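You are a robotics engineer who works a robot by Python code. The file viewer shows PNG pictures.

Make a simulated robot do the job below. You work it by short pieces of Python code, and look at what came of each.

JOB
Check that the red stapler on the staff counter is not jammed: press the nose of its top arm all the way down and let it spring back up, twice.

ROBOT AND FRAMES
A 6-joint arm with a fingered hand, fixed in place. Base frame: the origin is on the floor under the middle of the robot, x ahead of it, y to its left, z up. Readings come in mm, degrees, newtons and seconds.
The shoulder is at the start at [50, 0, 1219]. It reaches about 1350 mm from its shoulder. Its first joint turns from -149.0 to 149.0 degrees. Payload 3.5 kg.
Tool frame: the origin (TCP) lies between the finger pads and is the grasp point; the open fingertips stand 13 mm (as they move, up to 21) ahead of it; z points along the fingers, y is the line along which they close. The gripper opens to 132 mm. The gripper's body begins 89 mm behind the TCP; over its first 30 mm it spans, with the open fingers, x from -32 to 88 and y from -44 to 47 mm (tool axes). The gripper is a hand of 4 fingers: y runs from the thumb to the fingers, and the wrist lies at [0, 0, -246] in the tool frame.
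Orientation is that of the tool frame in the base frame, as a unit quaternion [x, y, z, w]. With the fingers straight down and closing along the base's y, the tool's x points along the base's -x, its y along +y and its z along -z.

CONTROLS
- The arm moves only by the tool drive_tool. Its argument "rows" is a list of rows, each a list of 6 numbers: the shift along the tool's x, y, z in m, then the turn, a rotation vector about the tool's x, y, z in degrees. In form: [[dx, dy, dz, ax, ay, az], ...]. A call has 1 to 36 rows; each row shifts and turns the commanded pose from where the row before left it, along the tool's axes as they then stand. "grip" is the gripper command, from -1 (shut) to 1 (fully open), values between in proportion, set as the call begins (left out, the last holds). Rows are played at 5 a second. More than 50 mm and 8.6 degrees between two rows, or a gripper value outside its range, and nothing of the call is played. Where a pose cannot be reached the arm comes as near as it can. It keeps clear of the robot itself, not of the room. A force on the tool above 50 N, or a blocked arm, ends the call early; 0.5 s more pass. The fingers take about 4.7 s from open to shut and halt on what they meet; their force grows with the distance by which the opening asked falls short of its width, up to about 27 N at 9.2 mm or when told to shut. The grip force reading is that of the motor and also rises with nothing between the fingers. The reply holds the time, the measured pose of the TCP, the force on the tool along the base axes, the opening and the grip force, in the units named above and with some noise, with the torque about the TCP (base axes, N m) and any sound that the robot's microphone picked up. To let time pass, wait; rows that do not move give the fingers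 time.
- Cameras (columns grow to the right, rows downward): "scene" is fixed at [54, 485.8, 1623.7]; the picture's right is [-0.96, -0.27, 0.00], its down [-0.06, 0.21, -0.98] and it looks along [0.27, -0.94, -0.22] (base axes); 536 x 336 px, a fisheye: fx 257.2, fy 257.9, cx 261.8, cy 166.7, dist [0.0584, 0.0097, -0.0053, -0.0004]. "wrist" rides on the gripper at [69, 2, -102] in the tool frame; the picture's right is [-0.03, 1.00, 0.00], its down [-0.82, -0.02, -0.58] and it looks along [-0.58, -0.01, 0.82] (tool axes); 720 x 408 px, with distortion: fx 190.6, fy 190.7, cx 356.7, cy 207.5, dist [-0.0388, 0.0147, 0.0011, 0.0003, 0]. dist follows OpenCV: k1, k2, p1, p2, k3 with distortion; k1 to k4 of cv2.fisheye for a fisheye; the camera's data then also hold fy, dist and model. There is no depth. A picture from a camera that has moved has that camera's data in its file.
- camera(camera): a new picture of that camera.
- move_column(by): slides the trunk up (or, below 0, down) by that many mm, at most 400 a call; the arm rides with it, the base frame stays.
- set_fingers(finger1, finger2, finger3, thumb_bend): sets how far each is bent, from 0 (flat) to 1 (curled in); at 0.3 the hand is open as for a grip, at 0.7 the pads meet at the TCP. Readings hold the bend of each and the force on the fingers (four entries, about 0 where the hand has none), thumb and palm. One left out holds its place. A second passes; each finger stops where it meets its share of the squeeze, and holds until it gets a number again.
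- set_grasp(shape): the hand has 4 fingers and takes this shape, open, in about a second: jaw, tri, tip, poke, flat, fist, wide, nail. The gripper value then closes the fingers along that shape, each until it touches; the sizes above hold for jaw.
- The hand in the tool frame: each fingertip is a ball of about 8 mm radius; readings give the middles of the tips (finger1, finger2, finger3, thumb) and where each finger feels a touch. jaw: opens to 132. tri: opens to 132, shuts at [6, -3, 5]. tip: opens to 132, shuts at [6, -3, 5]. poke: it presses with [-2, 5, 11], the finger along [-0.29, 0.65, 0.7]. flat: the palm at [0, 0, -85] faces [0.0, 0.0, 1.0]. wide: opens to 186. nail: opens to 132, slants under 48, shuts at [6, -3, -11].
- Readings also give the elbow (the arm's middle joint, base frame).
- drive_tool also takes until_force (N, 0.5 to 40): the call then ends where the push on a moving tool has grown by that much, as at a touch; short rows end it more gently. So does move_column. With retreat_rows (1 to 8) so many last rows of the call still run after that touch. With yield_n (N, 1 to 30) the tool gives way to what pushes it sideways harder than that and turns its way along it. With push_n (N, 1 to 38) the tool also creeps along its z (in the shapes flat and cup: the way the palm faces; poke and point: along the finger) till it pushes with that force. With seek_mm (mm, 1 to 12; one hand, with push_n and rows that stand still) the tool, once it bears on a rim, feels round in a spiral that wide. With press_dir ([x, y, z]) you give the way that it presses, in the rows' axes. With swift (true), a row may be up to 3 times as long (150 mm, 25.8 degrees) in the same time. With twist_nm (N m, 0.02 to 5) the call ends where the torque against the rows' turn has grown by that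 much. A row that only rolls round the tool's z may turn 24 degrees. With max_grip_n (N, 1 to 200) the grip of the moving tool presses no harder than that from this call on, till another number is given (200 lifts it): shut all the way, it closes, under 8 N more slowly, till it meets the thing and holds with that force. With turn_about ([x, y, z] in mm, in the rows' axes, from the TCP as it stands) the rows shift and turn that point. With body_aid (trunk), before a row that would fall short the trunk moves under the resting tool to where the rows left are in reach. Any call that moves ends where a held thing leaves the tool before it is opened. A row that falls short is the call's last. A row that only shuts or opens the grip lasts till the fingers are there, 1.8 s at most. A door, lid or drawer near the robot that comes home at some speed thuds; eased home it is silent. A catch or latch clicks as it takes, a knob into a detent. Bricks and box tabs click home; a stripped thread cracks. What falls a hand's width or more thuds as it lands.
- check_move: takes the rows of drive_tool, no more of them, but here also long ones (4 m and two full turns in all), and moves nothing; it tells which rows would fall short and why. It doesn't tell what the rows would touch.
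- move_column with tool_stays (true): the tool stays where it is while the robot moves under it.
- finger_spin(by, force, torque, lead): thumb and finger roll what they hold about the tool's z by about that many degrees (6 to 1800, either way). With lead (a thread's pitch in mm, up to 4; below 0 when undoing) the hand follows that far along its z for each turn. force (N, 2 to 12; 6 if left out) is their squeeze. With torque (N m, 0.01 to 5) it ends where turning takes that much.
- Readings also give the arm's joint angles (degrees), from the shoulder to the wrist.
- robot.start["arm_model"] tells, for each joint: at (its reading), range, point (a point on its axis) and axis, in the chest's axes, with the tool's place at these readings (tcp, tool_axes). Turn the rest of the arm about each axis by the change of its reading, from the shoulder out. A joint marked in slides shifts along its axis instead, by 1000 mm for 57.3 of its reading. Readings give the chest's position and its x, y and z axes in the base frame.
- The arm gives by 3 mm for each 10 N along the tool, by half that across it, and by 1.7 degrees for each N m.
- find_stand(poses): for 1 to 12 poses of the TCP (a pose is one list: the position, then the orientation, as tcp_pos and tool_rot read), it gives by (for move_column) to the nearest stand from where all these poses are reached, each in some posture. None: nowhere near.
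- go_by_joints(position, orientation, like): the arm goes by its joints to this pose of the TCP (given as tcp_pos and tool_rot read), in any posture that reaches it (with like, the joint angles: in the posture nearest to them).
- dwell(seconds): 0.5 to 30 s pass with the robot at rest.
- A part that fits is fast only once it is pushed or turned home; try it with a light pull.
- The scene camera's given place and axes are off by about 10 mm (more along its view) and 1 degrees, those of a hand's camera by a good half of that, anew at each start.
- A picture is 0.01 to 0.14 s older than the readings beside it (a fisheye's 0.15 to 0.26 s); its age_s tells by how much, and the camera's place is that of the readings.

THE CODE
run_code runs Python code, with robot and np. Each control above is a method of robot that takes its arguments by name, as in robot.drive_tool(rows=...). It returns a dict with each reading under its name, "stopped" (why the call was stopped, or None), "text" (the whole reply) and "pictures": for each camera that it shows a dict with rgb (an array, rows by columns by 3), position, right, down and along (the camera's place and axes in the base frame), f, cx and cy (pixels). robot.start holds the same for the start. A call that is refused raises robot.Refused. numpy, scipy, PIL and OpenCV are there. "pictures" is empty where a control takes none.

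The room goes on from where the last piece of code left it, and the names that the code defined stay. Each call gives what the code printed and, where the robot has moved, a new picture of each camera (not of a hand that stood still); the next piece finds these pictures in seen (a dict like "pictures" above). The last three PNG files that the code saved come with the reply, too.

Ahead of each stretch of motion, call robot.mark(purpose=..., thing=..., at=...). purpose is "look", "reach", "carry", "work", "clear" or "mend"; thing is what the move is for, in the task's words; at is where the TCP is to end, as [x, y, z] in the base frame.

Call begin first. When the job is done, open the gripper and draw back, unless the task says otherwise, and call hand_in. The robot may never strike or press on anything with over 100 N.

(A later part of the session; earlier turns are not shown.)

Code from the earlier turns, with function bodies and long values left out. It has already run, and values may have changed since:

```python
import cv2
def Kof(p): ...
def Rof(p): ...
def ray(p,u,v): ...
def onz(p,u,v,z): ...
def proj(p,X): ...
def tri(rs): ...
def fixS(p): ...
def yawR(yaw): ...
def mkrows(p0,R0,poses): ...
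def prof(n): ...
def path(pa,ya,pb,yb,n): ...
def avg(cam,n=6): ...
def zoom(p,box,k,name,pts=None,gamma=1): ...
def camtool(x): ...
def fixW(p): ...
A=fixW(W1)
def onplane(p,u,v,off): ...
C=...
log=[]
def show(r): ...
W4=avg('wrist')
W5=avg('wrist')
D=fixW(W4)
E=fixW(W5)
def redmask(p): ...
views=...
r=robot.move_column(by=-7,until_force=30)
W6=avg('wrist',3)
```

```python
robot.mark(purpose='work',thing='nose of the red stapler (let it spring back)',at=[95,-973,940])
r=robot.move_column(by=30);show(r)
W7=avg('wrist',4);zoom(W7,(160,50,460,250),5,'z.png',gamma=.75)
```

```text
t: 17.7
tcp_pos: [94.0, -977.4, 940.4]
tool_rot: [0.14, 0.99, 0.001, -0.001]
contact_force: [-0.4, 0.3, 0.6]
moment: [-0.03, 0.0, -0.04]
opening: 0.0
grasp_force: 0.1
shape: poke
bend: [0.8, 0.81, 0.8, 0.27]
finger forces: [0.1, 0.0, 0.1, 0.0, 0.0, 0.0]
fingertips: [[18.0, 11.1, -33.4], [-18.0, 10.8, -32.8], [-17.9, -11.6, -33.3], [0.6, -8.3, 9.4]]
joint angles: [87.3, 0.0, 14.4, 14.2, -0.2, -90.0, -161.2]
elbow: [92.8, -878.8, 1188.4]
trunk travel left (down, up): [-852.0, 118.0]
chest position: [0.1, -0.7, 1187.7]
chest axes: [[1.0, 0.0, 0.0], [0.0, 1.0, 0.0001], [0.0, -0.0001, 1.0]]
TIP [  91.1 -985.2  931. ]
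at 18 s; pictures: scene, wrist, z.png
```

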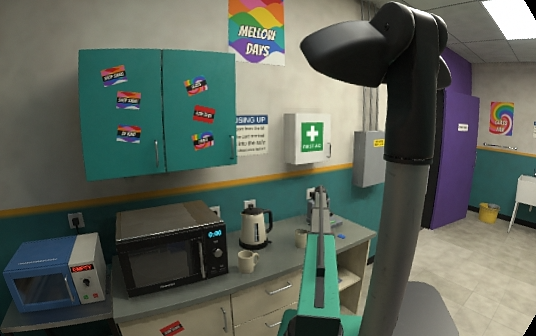

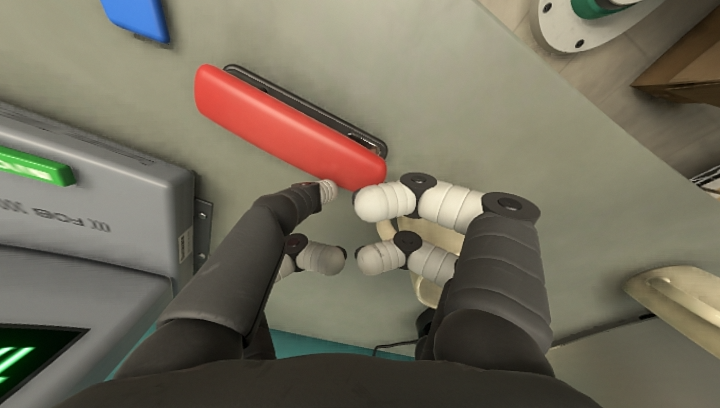

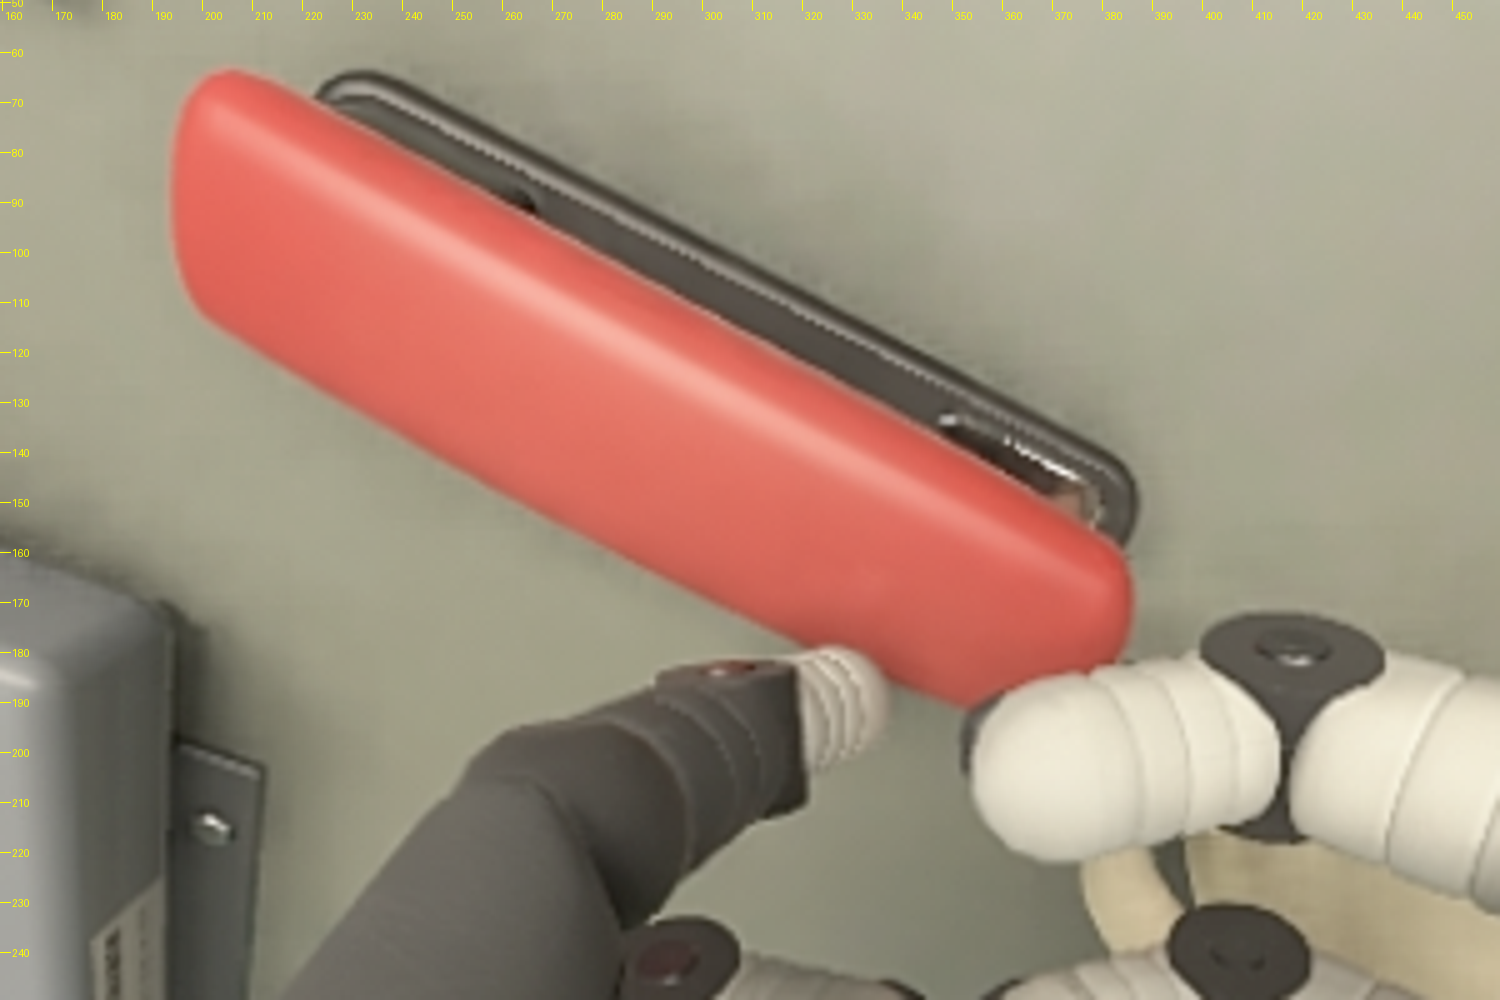

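```python
r=robot.dwell(seconds=1);show(r)
W8=avg('wrist',4);F=fixW(W8)
def armz(p,an,e1,e2):
    o0=onz(p,*an,864.5);a1=onz(p,*e1,855);b1=onz(p,*e2,855);ax1=(a1-b1)/np.linalg.norm(a1-b1);nr1=np.array([ax1[1],-ax1[0],0])
    print('anvil',o0,'dir',round(np.degrees(np.arctan2(ax1[1],ax1[0])),1),'edge off',round((a1-o0)@nr1,1))
    Q=[]
    for u,v in redmask(p)[::2]:
        o,d=ray(p,u,v);X=o+d*(-2-(o-o0)@nr1)/(d@nr1);Q.append([(X-o0)@ax1,X[2]])
    Q=np.array(Q);print([float(round(Q[abs(Q[:,0]-s)<2,1].min(),1)) for s in(-90,-60,-30,0,20)]);return o0,ax1,nr1
o0,ax1,nr1=armz(fixW(W7),(348,133),(378,139.5),(240,65.5))
tip=log[-1][1];print('tip along/off',(tip-o0)@ax1,(tip-o0)@nr1)
zoom(F,(160,50,460,250),5,'z.png',pts=proj(F,[[tip[0],tip[1],z] for z in (tip[2],912)]),gamma=.75)
```

```text
t: 18.7
tcp_pos: [94.1, -977.4, 940.6]
tool_rot: [0.14, 0.99, 0.001, -0.001]
contact_force: [-1.2, -1.0, 0.5]
mean force: [-0.19, 0.0, -0.05]
moment: [0.0, -0.02, 0.0]
opening: 0.0
grasp_force: 0.1
shape: poke
bend: [0.8, 0.81, 0.8, 0.31]
finger forces: [0.0, 0.0, 0.0, 0.0, 0.1, 0.1]
fingertips: [[18.0, 11.1, -33.4], [-18.0, 10.8, -32.8], [-17.9, -11.6, -33.3], [-0.9, -0.1, 4.6]]
joint angles: [87.3, 0.0, 14.4, 14.2, -0.2, -90.0, -161.2]
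elbow: [92.8, -878.8, 1188.4]
trunk travel left (down, up): [-852.0, 118.0]
chest position: [0.1, -0.6, 1187.8]
chest axes: [[1.0, 0.0, 0.0], [0.0, 1.0, 0.0], [0.0, 0.0, 1.0]]
TIP [  94.9 -977.7  936. ]
anvil [  72.4 -975.1  864.5] dir 44.7 edge off -5.7
[876.7, 879.3, 880.6, 879.6, 883.4]
tip along/off 14.157769742358475 17.75744227269533
at 19 s; pictures: scene, wrist, z.png
```

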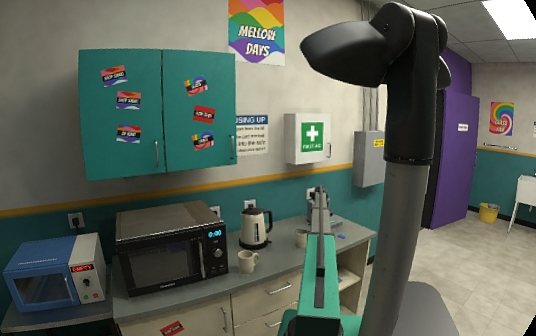

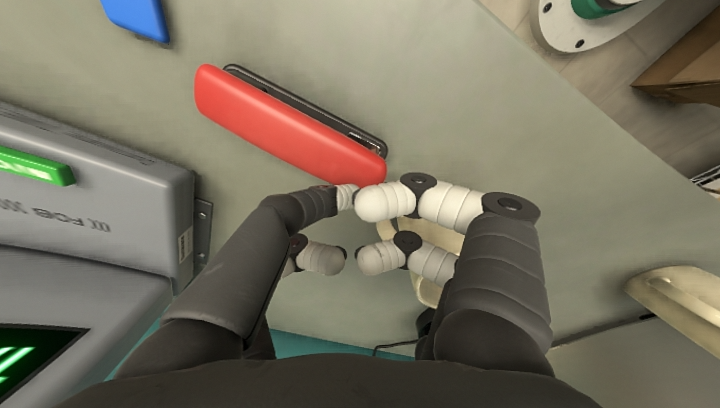

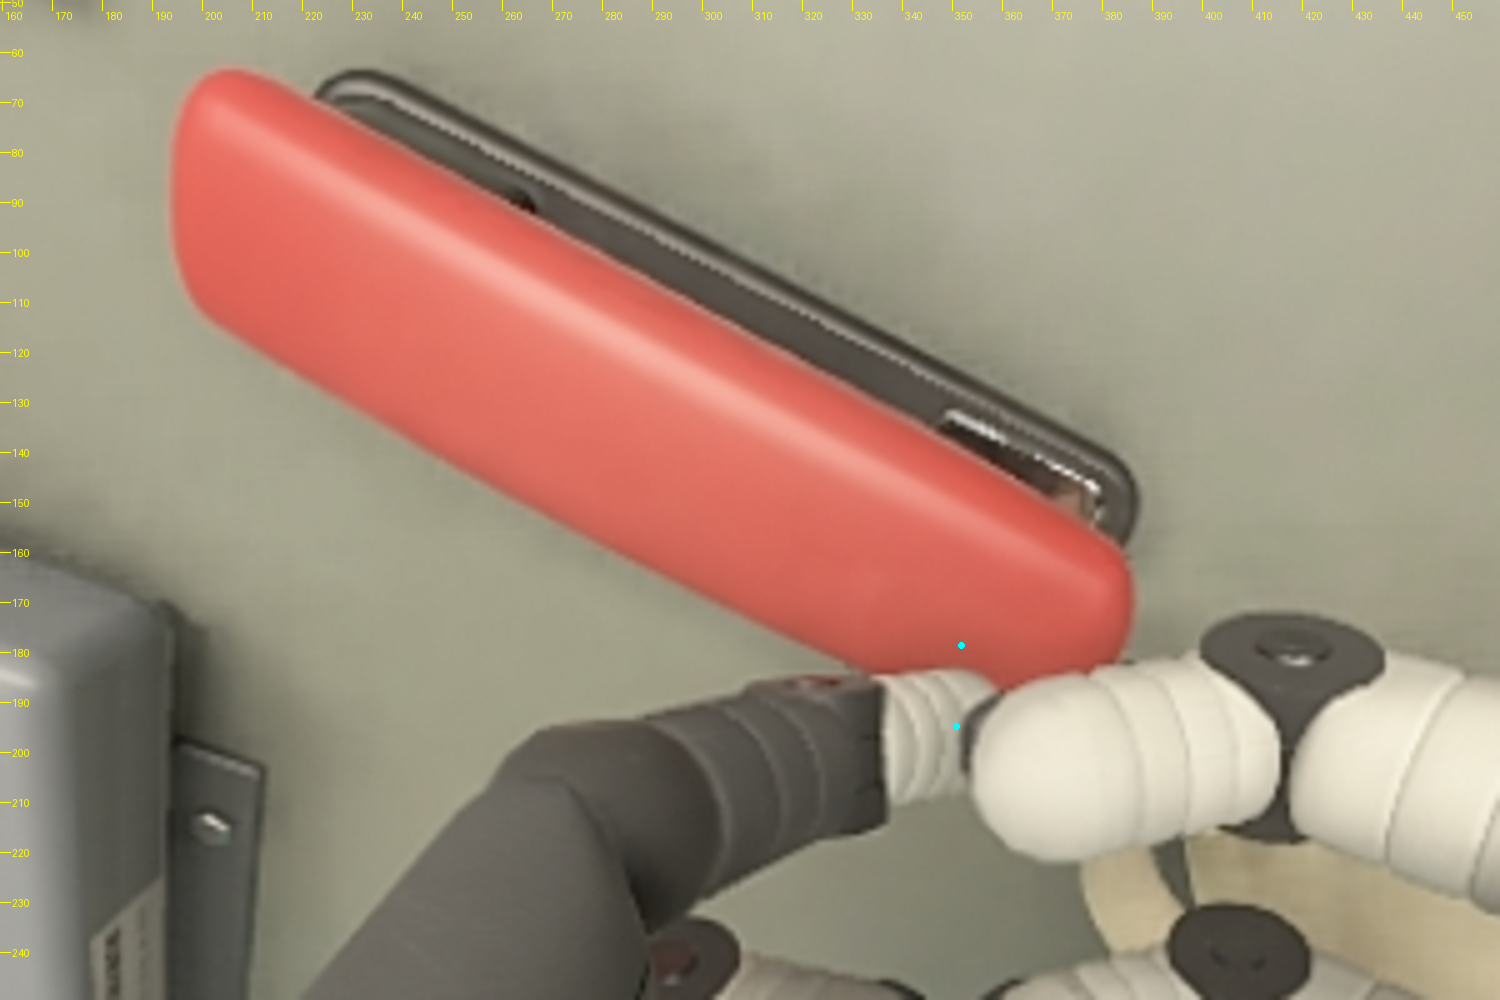

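```python
robot.mark(purpose='work',thing='nose of the red stapler (second press)',at=[94,-977,913])
r=robot.move_column(by=-32,until_force=20);show(r)
W9=avg('wrist',2);zoom(W9,(140,60,460,260),5,'z.png',gamma=.75)
```

```text
t: 21.1
tcp_pos: [96.4, -976.9, 914.5]
tool_rot: [0.14, 0.99, 0.002, 0.0]
contact_force: [2.1, 1.5, 9.5]
moment: [0.08, -0.02, 0.01]
opening: 0.0
grasp_force: 0.1
shape: poke
bend: [0.8, 0.81, 0.8, 0.31]
finger forces: [0.1, 0.1, 0.0, 0.0, 9.5, 0.0]
fingertips: [[18.0, 11.1, -33.4], [-18.0, 10.8, -32.8], [-17.9, -11.6, -33.3], [0.2, 4.5, 3.8]]
touch: [-, -, -, [1.3, 5.0, 13.6]]
joint angles: [87.3, 0.0, 14.4, 14.2, 0.0, -90.2, -161.1]
elbow: [91.0, -879.0, 1159.0]
trunk travel left (down, up): [-825.0, 145.0]
chest position: [0.6, 1.1, 1161.1]
chest axes: [[1.0, 0.0, -0.0001], [0.0, 1.0, -0.0011], [0.0001, 0.0011, 1.0]]
heard: thud
stopped: the force on the tool changed by as much as was asked; the commanded pose is now the measured one
TIP [  97.5 -972.5  910.7]
at 21 s; pictures: scene, wrist, z.png
```

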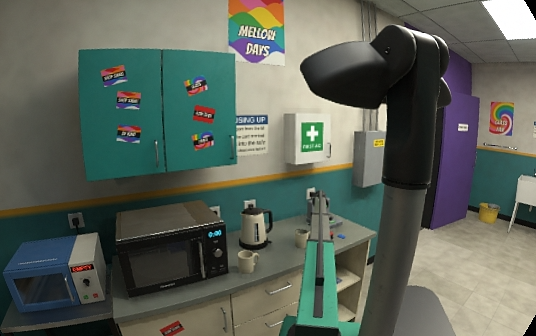

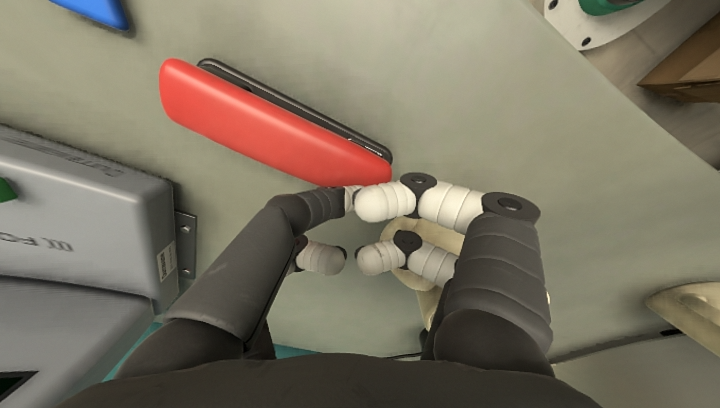

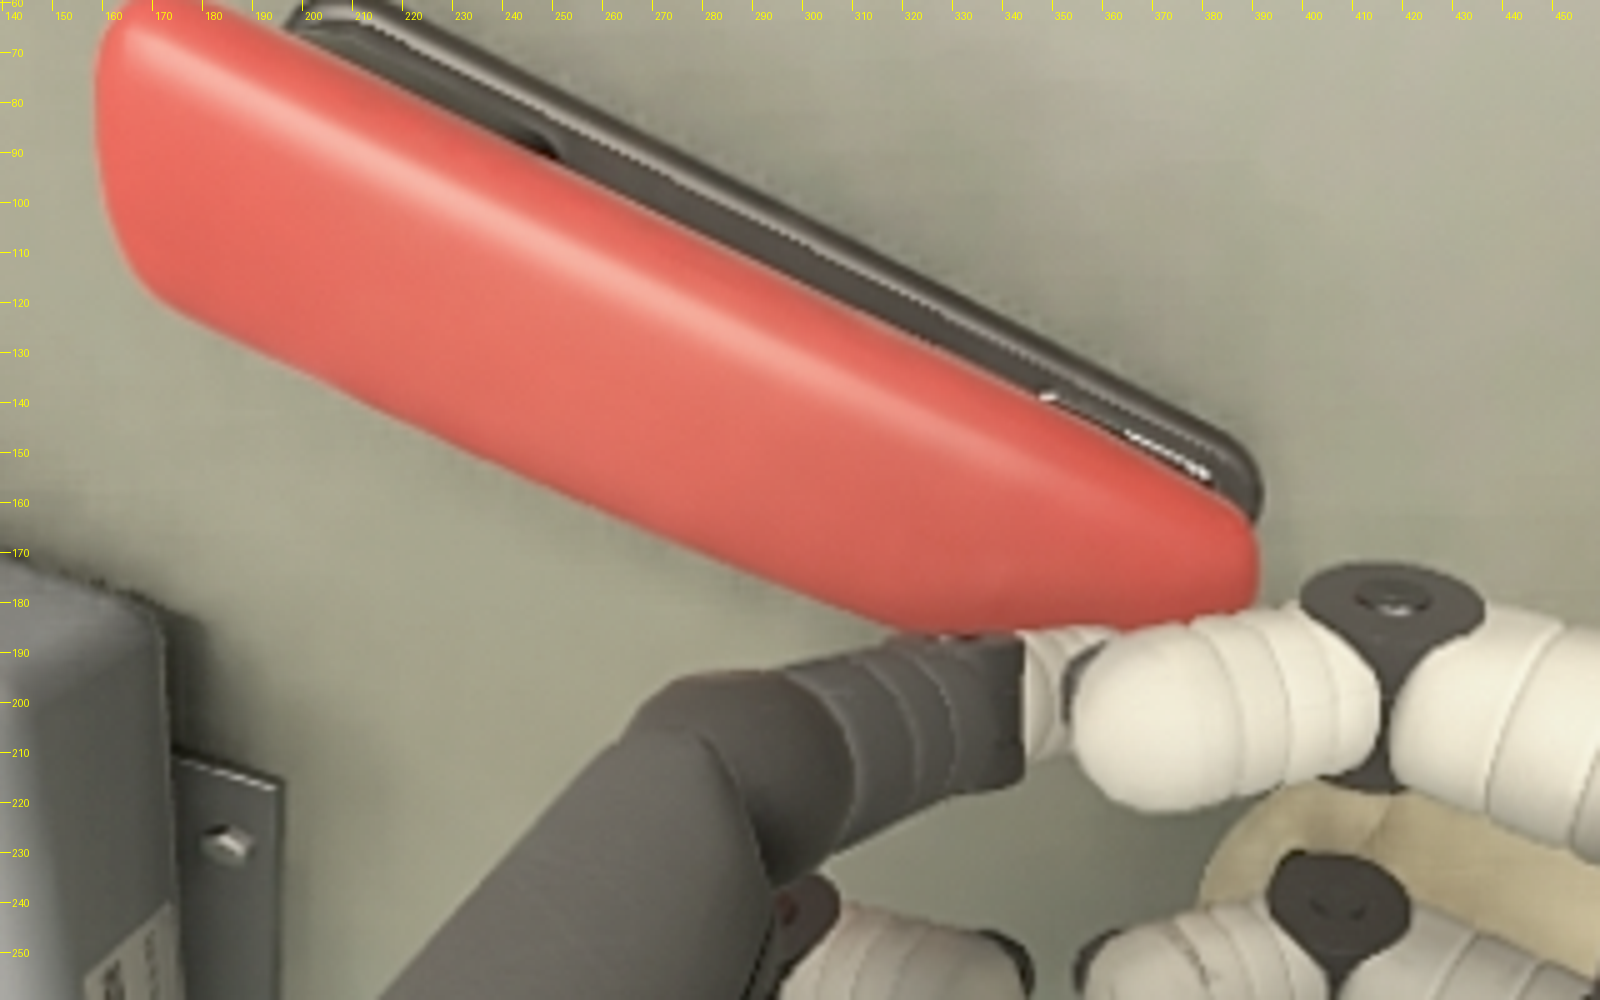

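```python
robot.mark(purpose='clear',thing='red stapler',at=[96,-977,1040])
r=robot.move_column(by=125);show(r)
r=robot.set_grasp(shape='jaw');print(r['text'])
W10=avg('wrist',4);G=fixW(W10);zoom(G,(220,40,480,230),6,'z.png',gamma=.75)
```

```text
t: 23.1
tcp_pos: [96.2, -978.6, 1037.3]
tool_rot: [0.14, 0.99, 0.001, -0.001]
contact_force: [-0.3, -0.8, 0.7]
moment: [-0.01, -0.02, -0.05]
opening: 0.0
grasp_force: 0.1
shape: poke
bend: [0.8, 0.81, 0.8, 0.31]
finger forces: [0.0, 0.0, 0.1, 0.1, 0.0, 0.0]
fingertips: [[18.0, 11.1, -33.4], [-18.0, 10.8, -32.8], [-17.9, -11.6, -33.3], [1.5, -1.4, 6.0]]
joint angles: [87.3, 0.0, 14.4, 14.2, -0.2, -90.0, -161.2]
elbow: [92.9, -880.4, 1284.0]
trunk travel left (down, up): [-950.0, 20.0]
chest position: [-0.1, -0.3, 1283.7]
chest axes: [[1.0, 0.0, 0.0], [0.0, 1.0, 0.0], [0.0, 0.0, 1.0]]
TIP [  94.4 -979.5 1031.3]
t: 24.0
tcp_pos: [96.2, -978.6, 1037.3]
tool_rot: [0.14, 0.99, 0.001, -0.001]
contact_force: [-0.3, 0.2, -1.1]
moment: [0.02, 0.0, -0.02]
opening: 128.2
grasp_force: 0.0
shape: jaw
bend: [0.31, 0.31, 0.31, 0.32]
finger forces: [0.1, 0.0, 0.1, 0.0, 0.0, 0.0]
fingertips: [[18.5, 72.6, 5.7], [-18.3, 72.1, 6.4], [-18.1, -72.7, 5.2], [16.8, -72.2, 6.6]]
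joint angles: [87.3, 0.0, 14.4, 14.2, -0.2, -90.0, -161.1]
elbow: [92.9, -880.4, 1284.0]
trunk travel left (down, up): [-950.0, 20.0]
chest position: [-0.1, -0.3, 1283.7]
chest axes: [[1.0, 0.0, 0.0], [0.0, 1.0, 0.0], [0.0, 0.0, 1.0]]
at 24 s; pictures: scene, wrist, z.png
```

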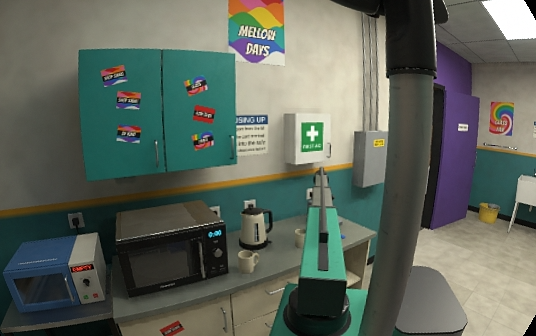

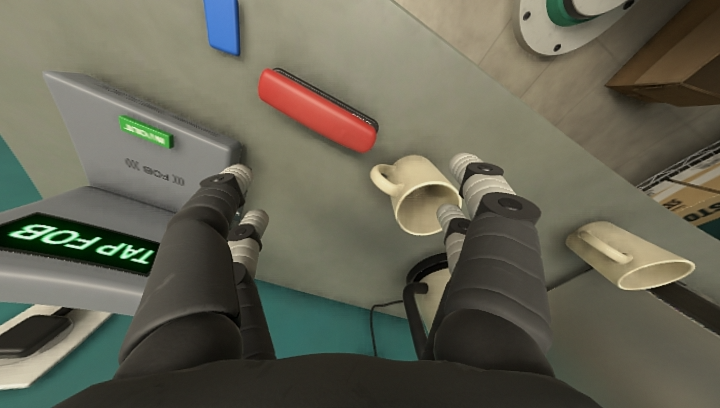

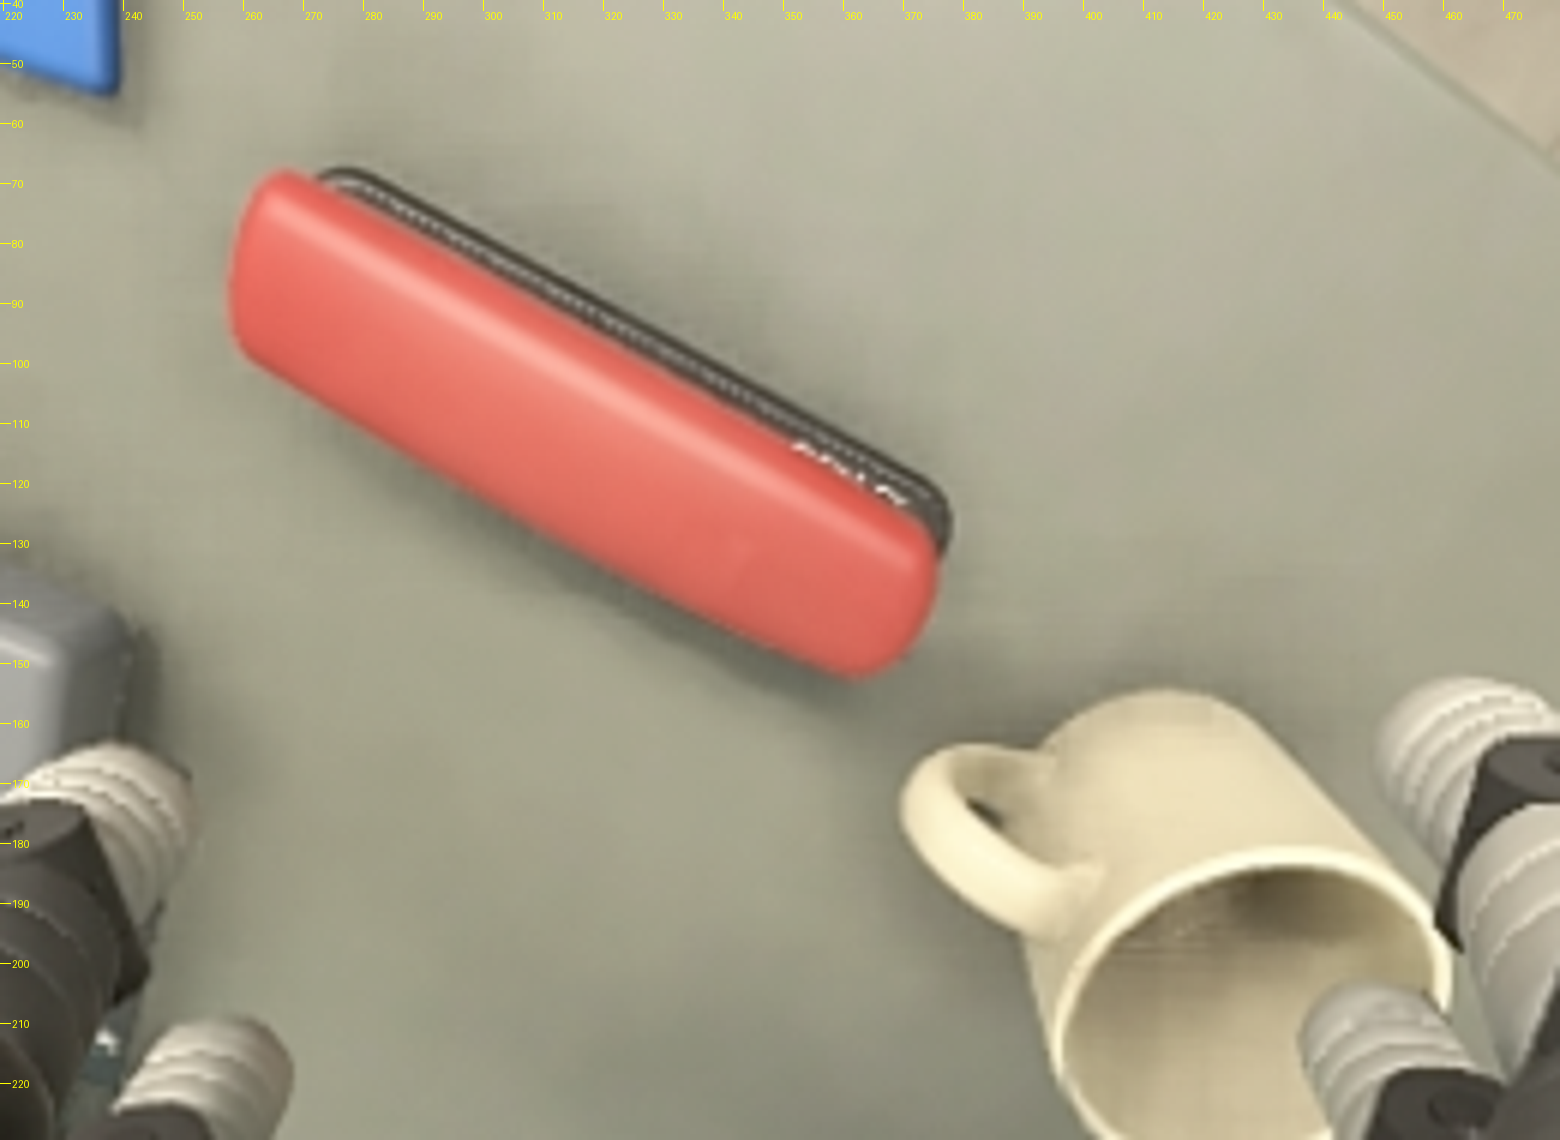

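```python
armz(G,(352,113.5),(371,117.5),(283,68.7))
# the outline of the resting arm, from before the presses, carried into the last picture
c=redmask(C)[::14]
o0=onz(C,345.7,126.7,864.5);X=[]
for u,v in c:
    z=900
    for _ in range(3):
        q=onz(C,u,v,z);z=903+0.15*((q-o0)@ax1)
    X.append(q)
mug=[[198+41*np.cos(t),-922+41*np.sin(t),850] for t in np.linspace(0,6.28,24)]
zoom(G,(240,50,470,230),6,'z.png',pts=np.r_[proj(G,X),proj(G,mug)],gamma=.75)
```

```text
anvil [  71.7 -973.6  864.5] dir 45.0 edge off -6.1
[867.6, 866.5, 869.3, 869.8, 880.2]
at 24 s; pictures: z.png
```

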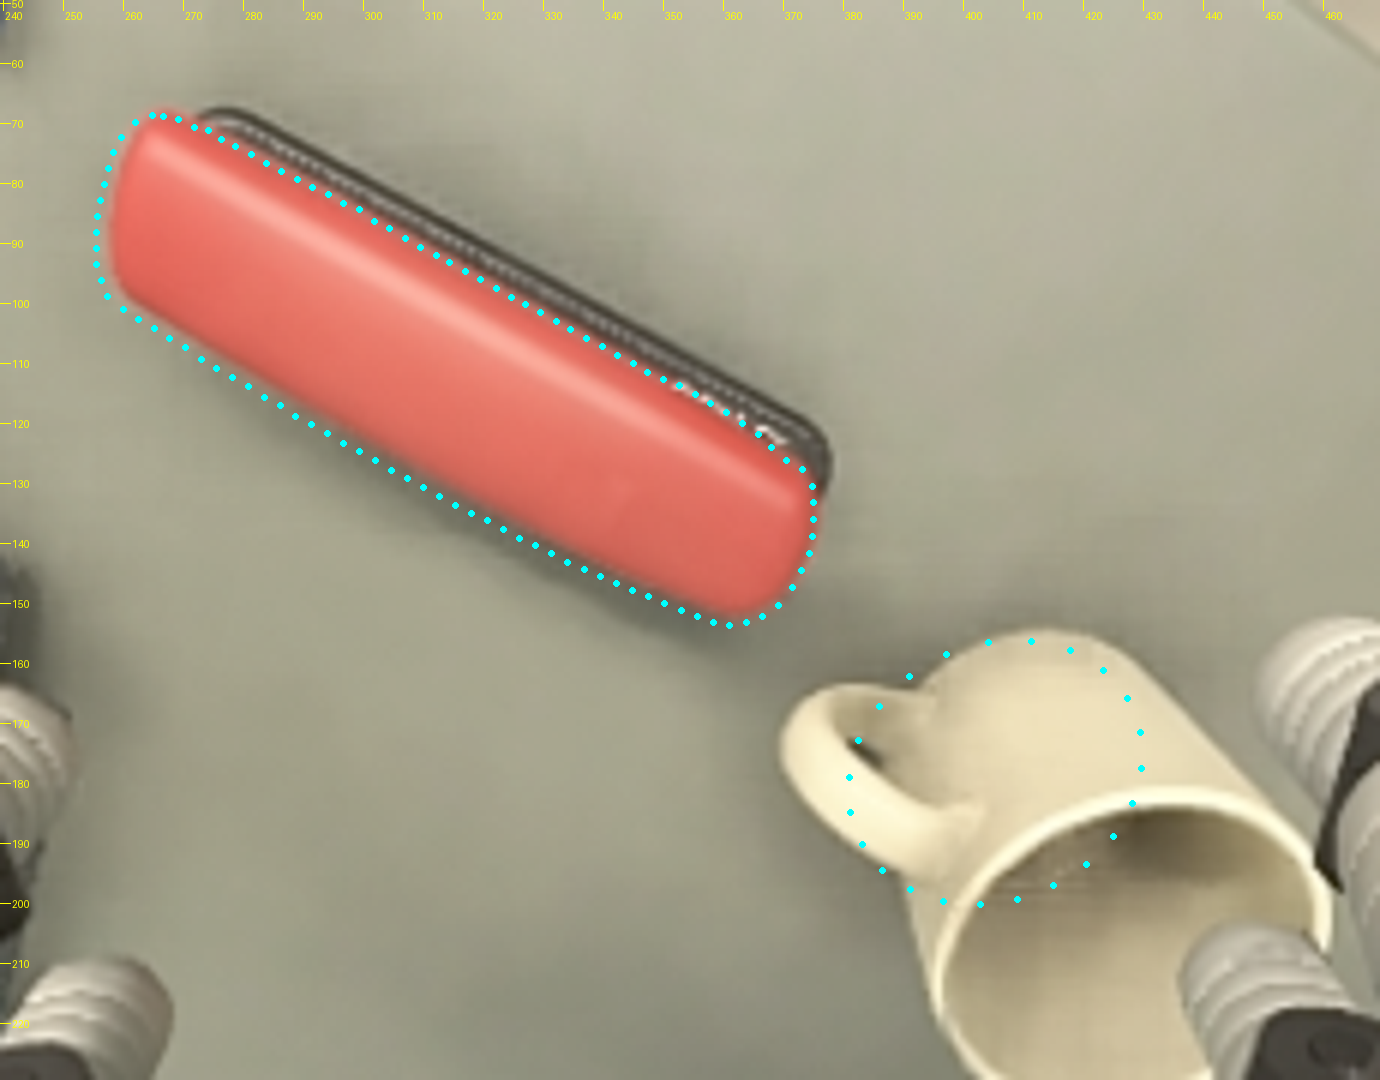

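Request:
hand_in()

```text
Handed in.
```

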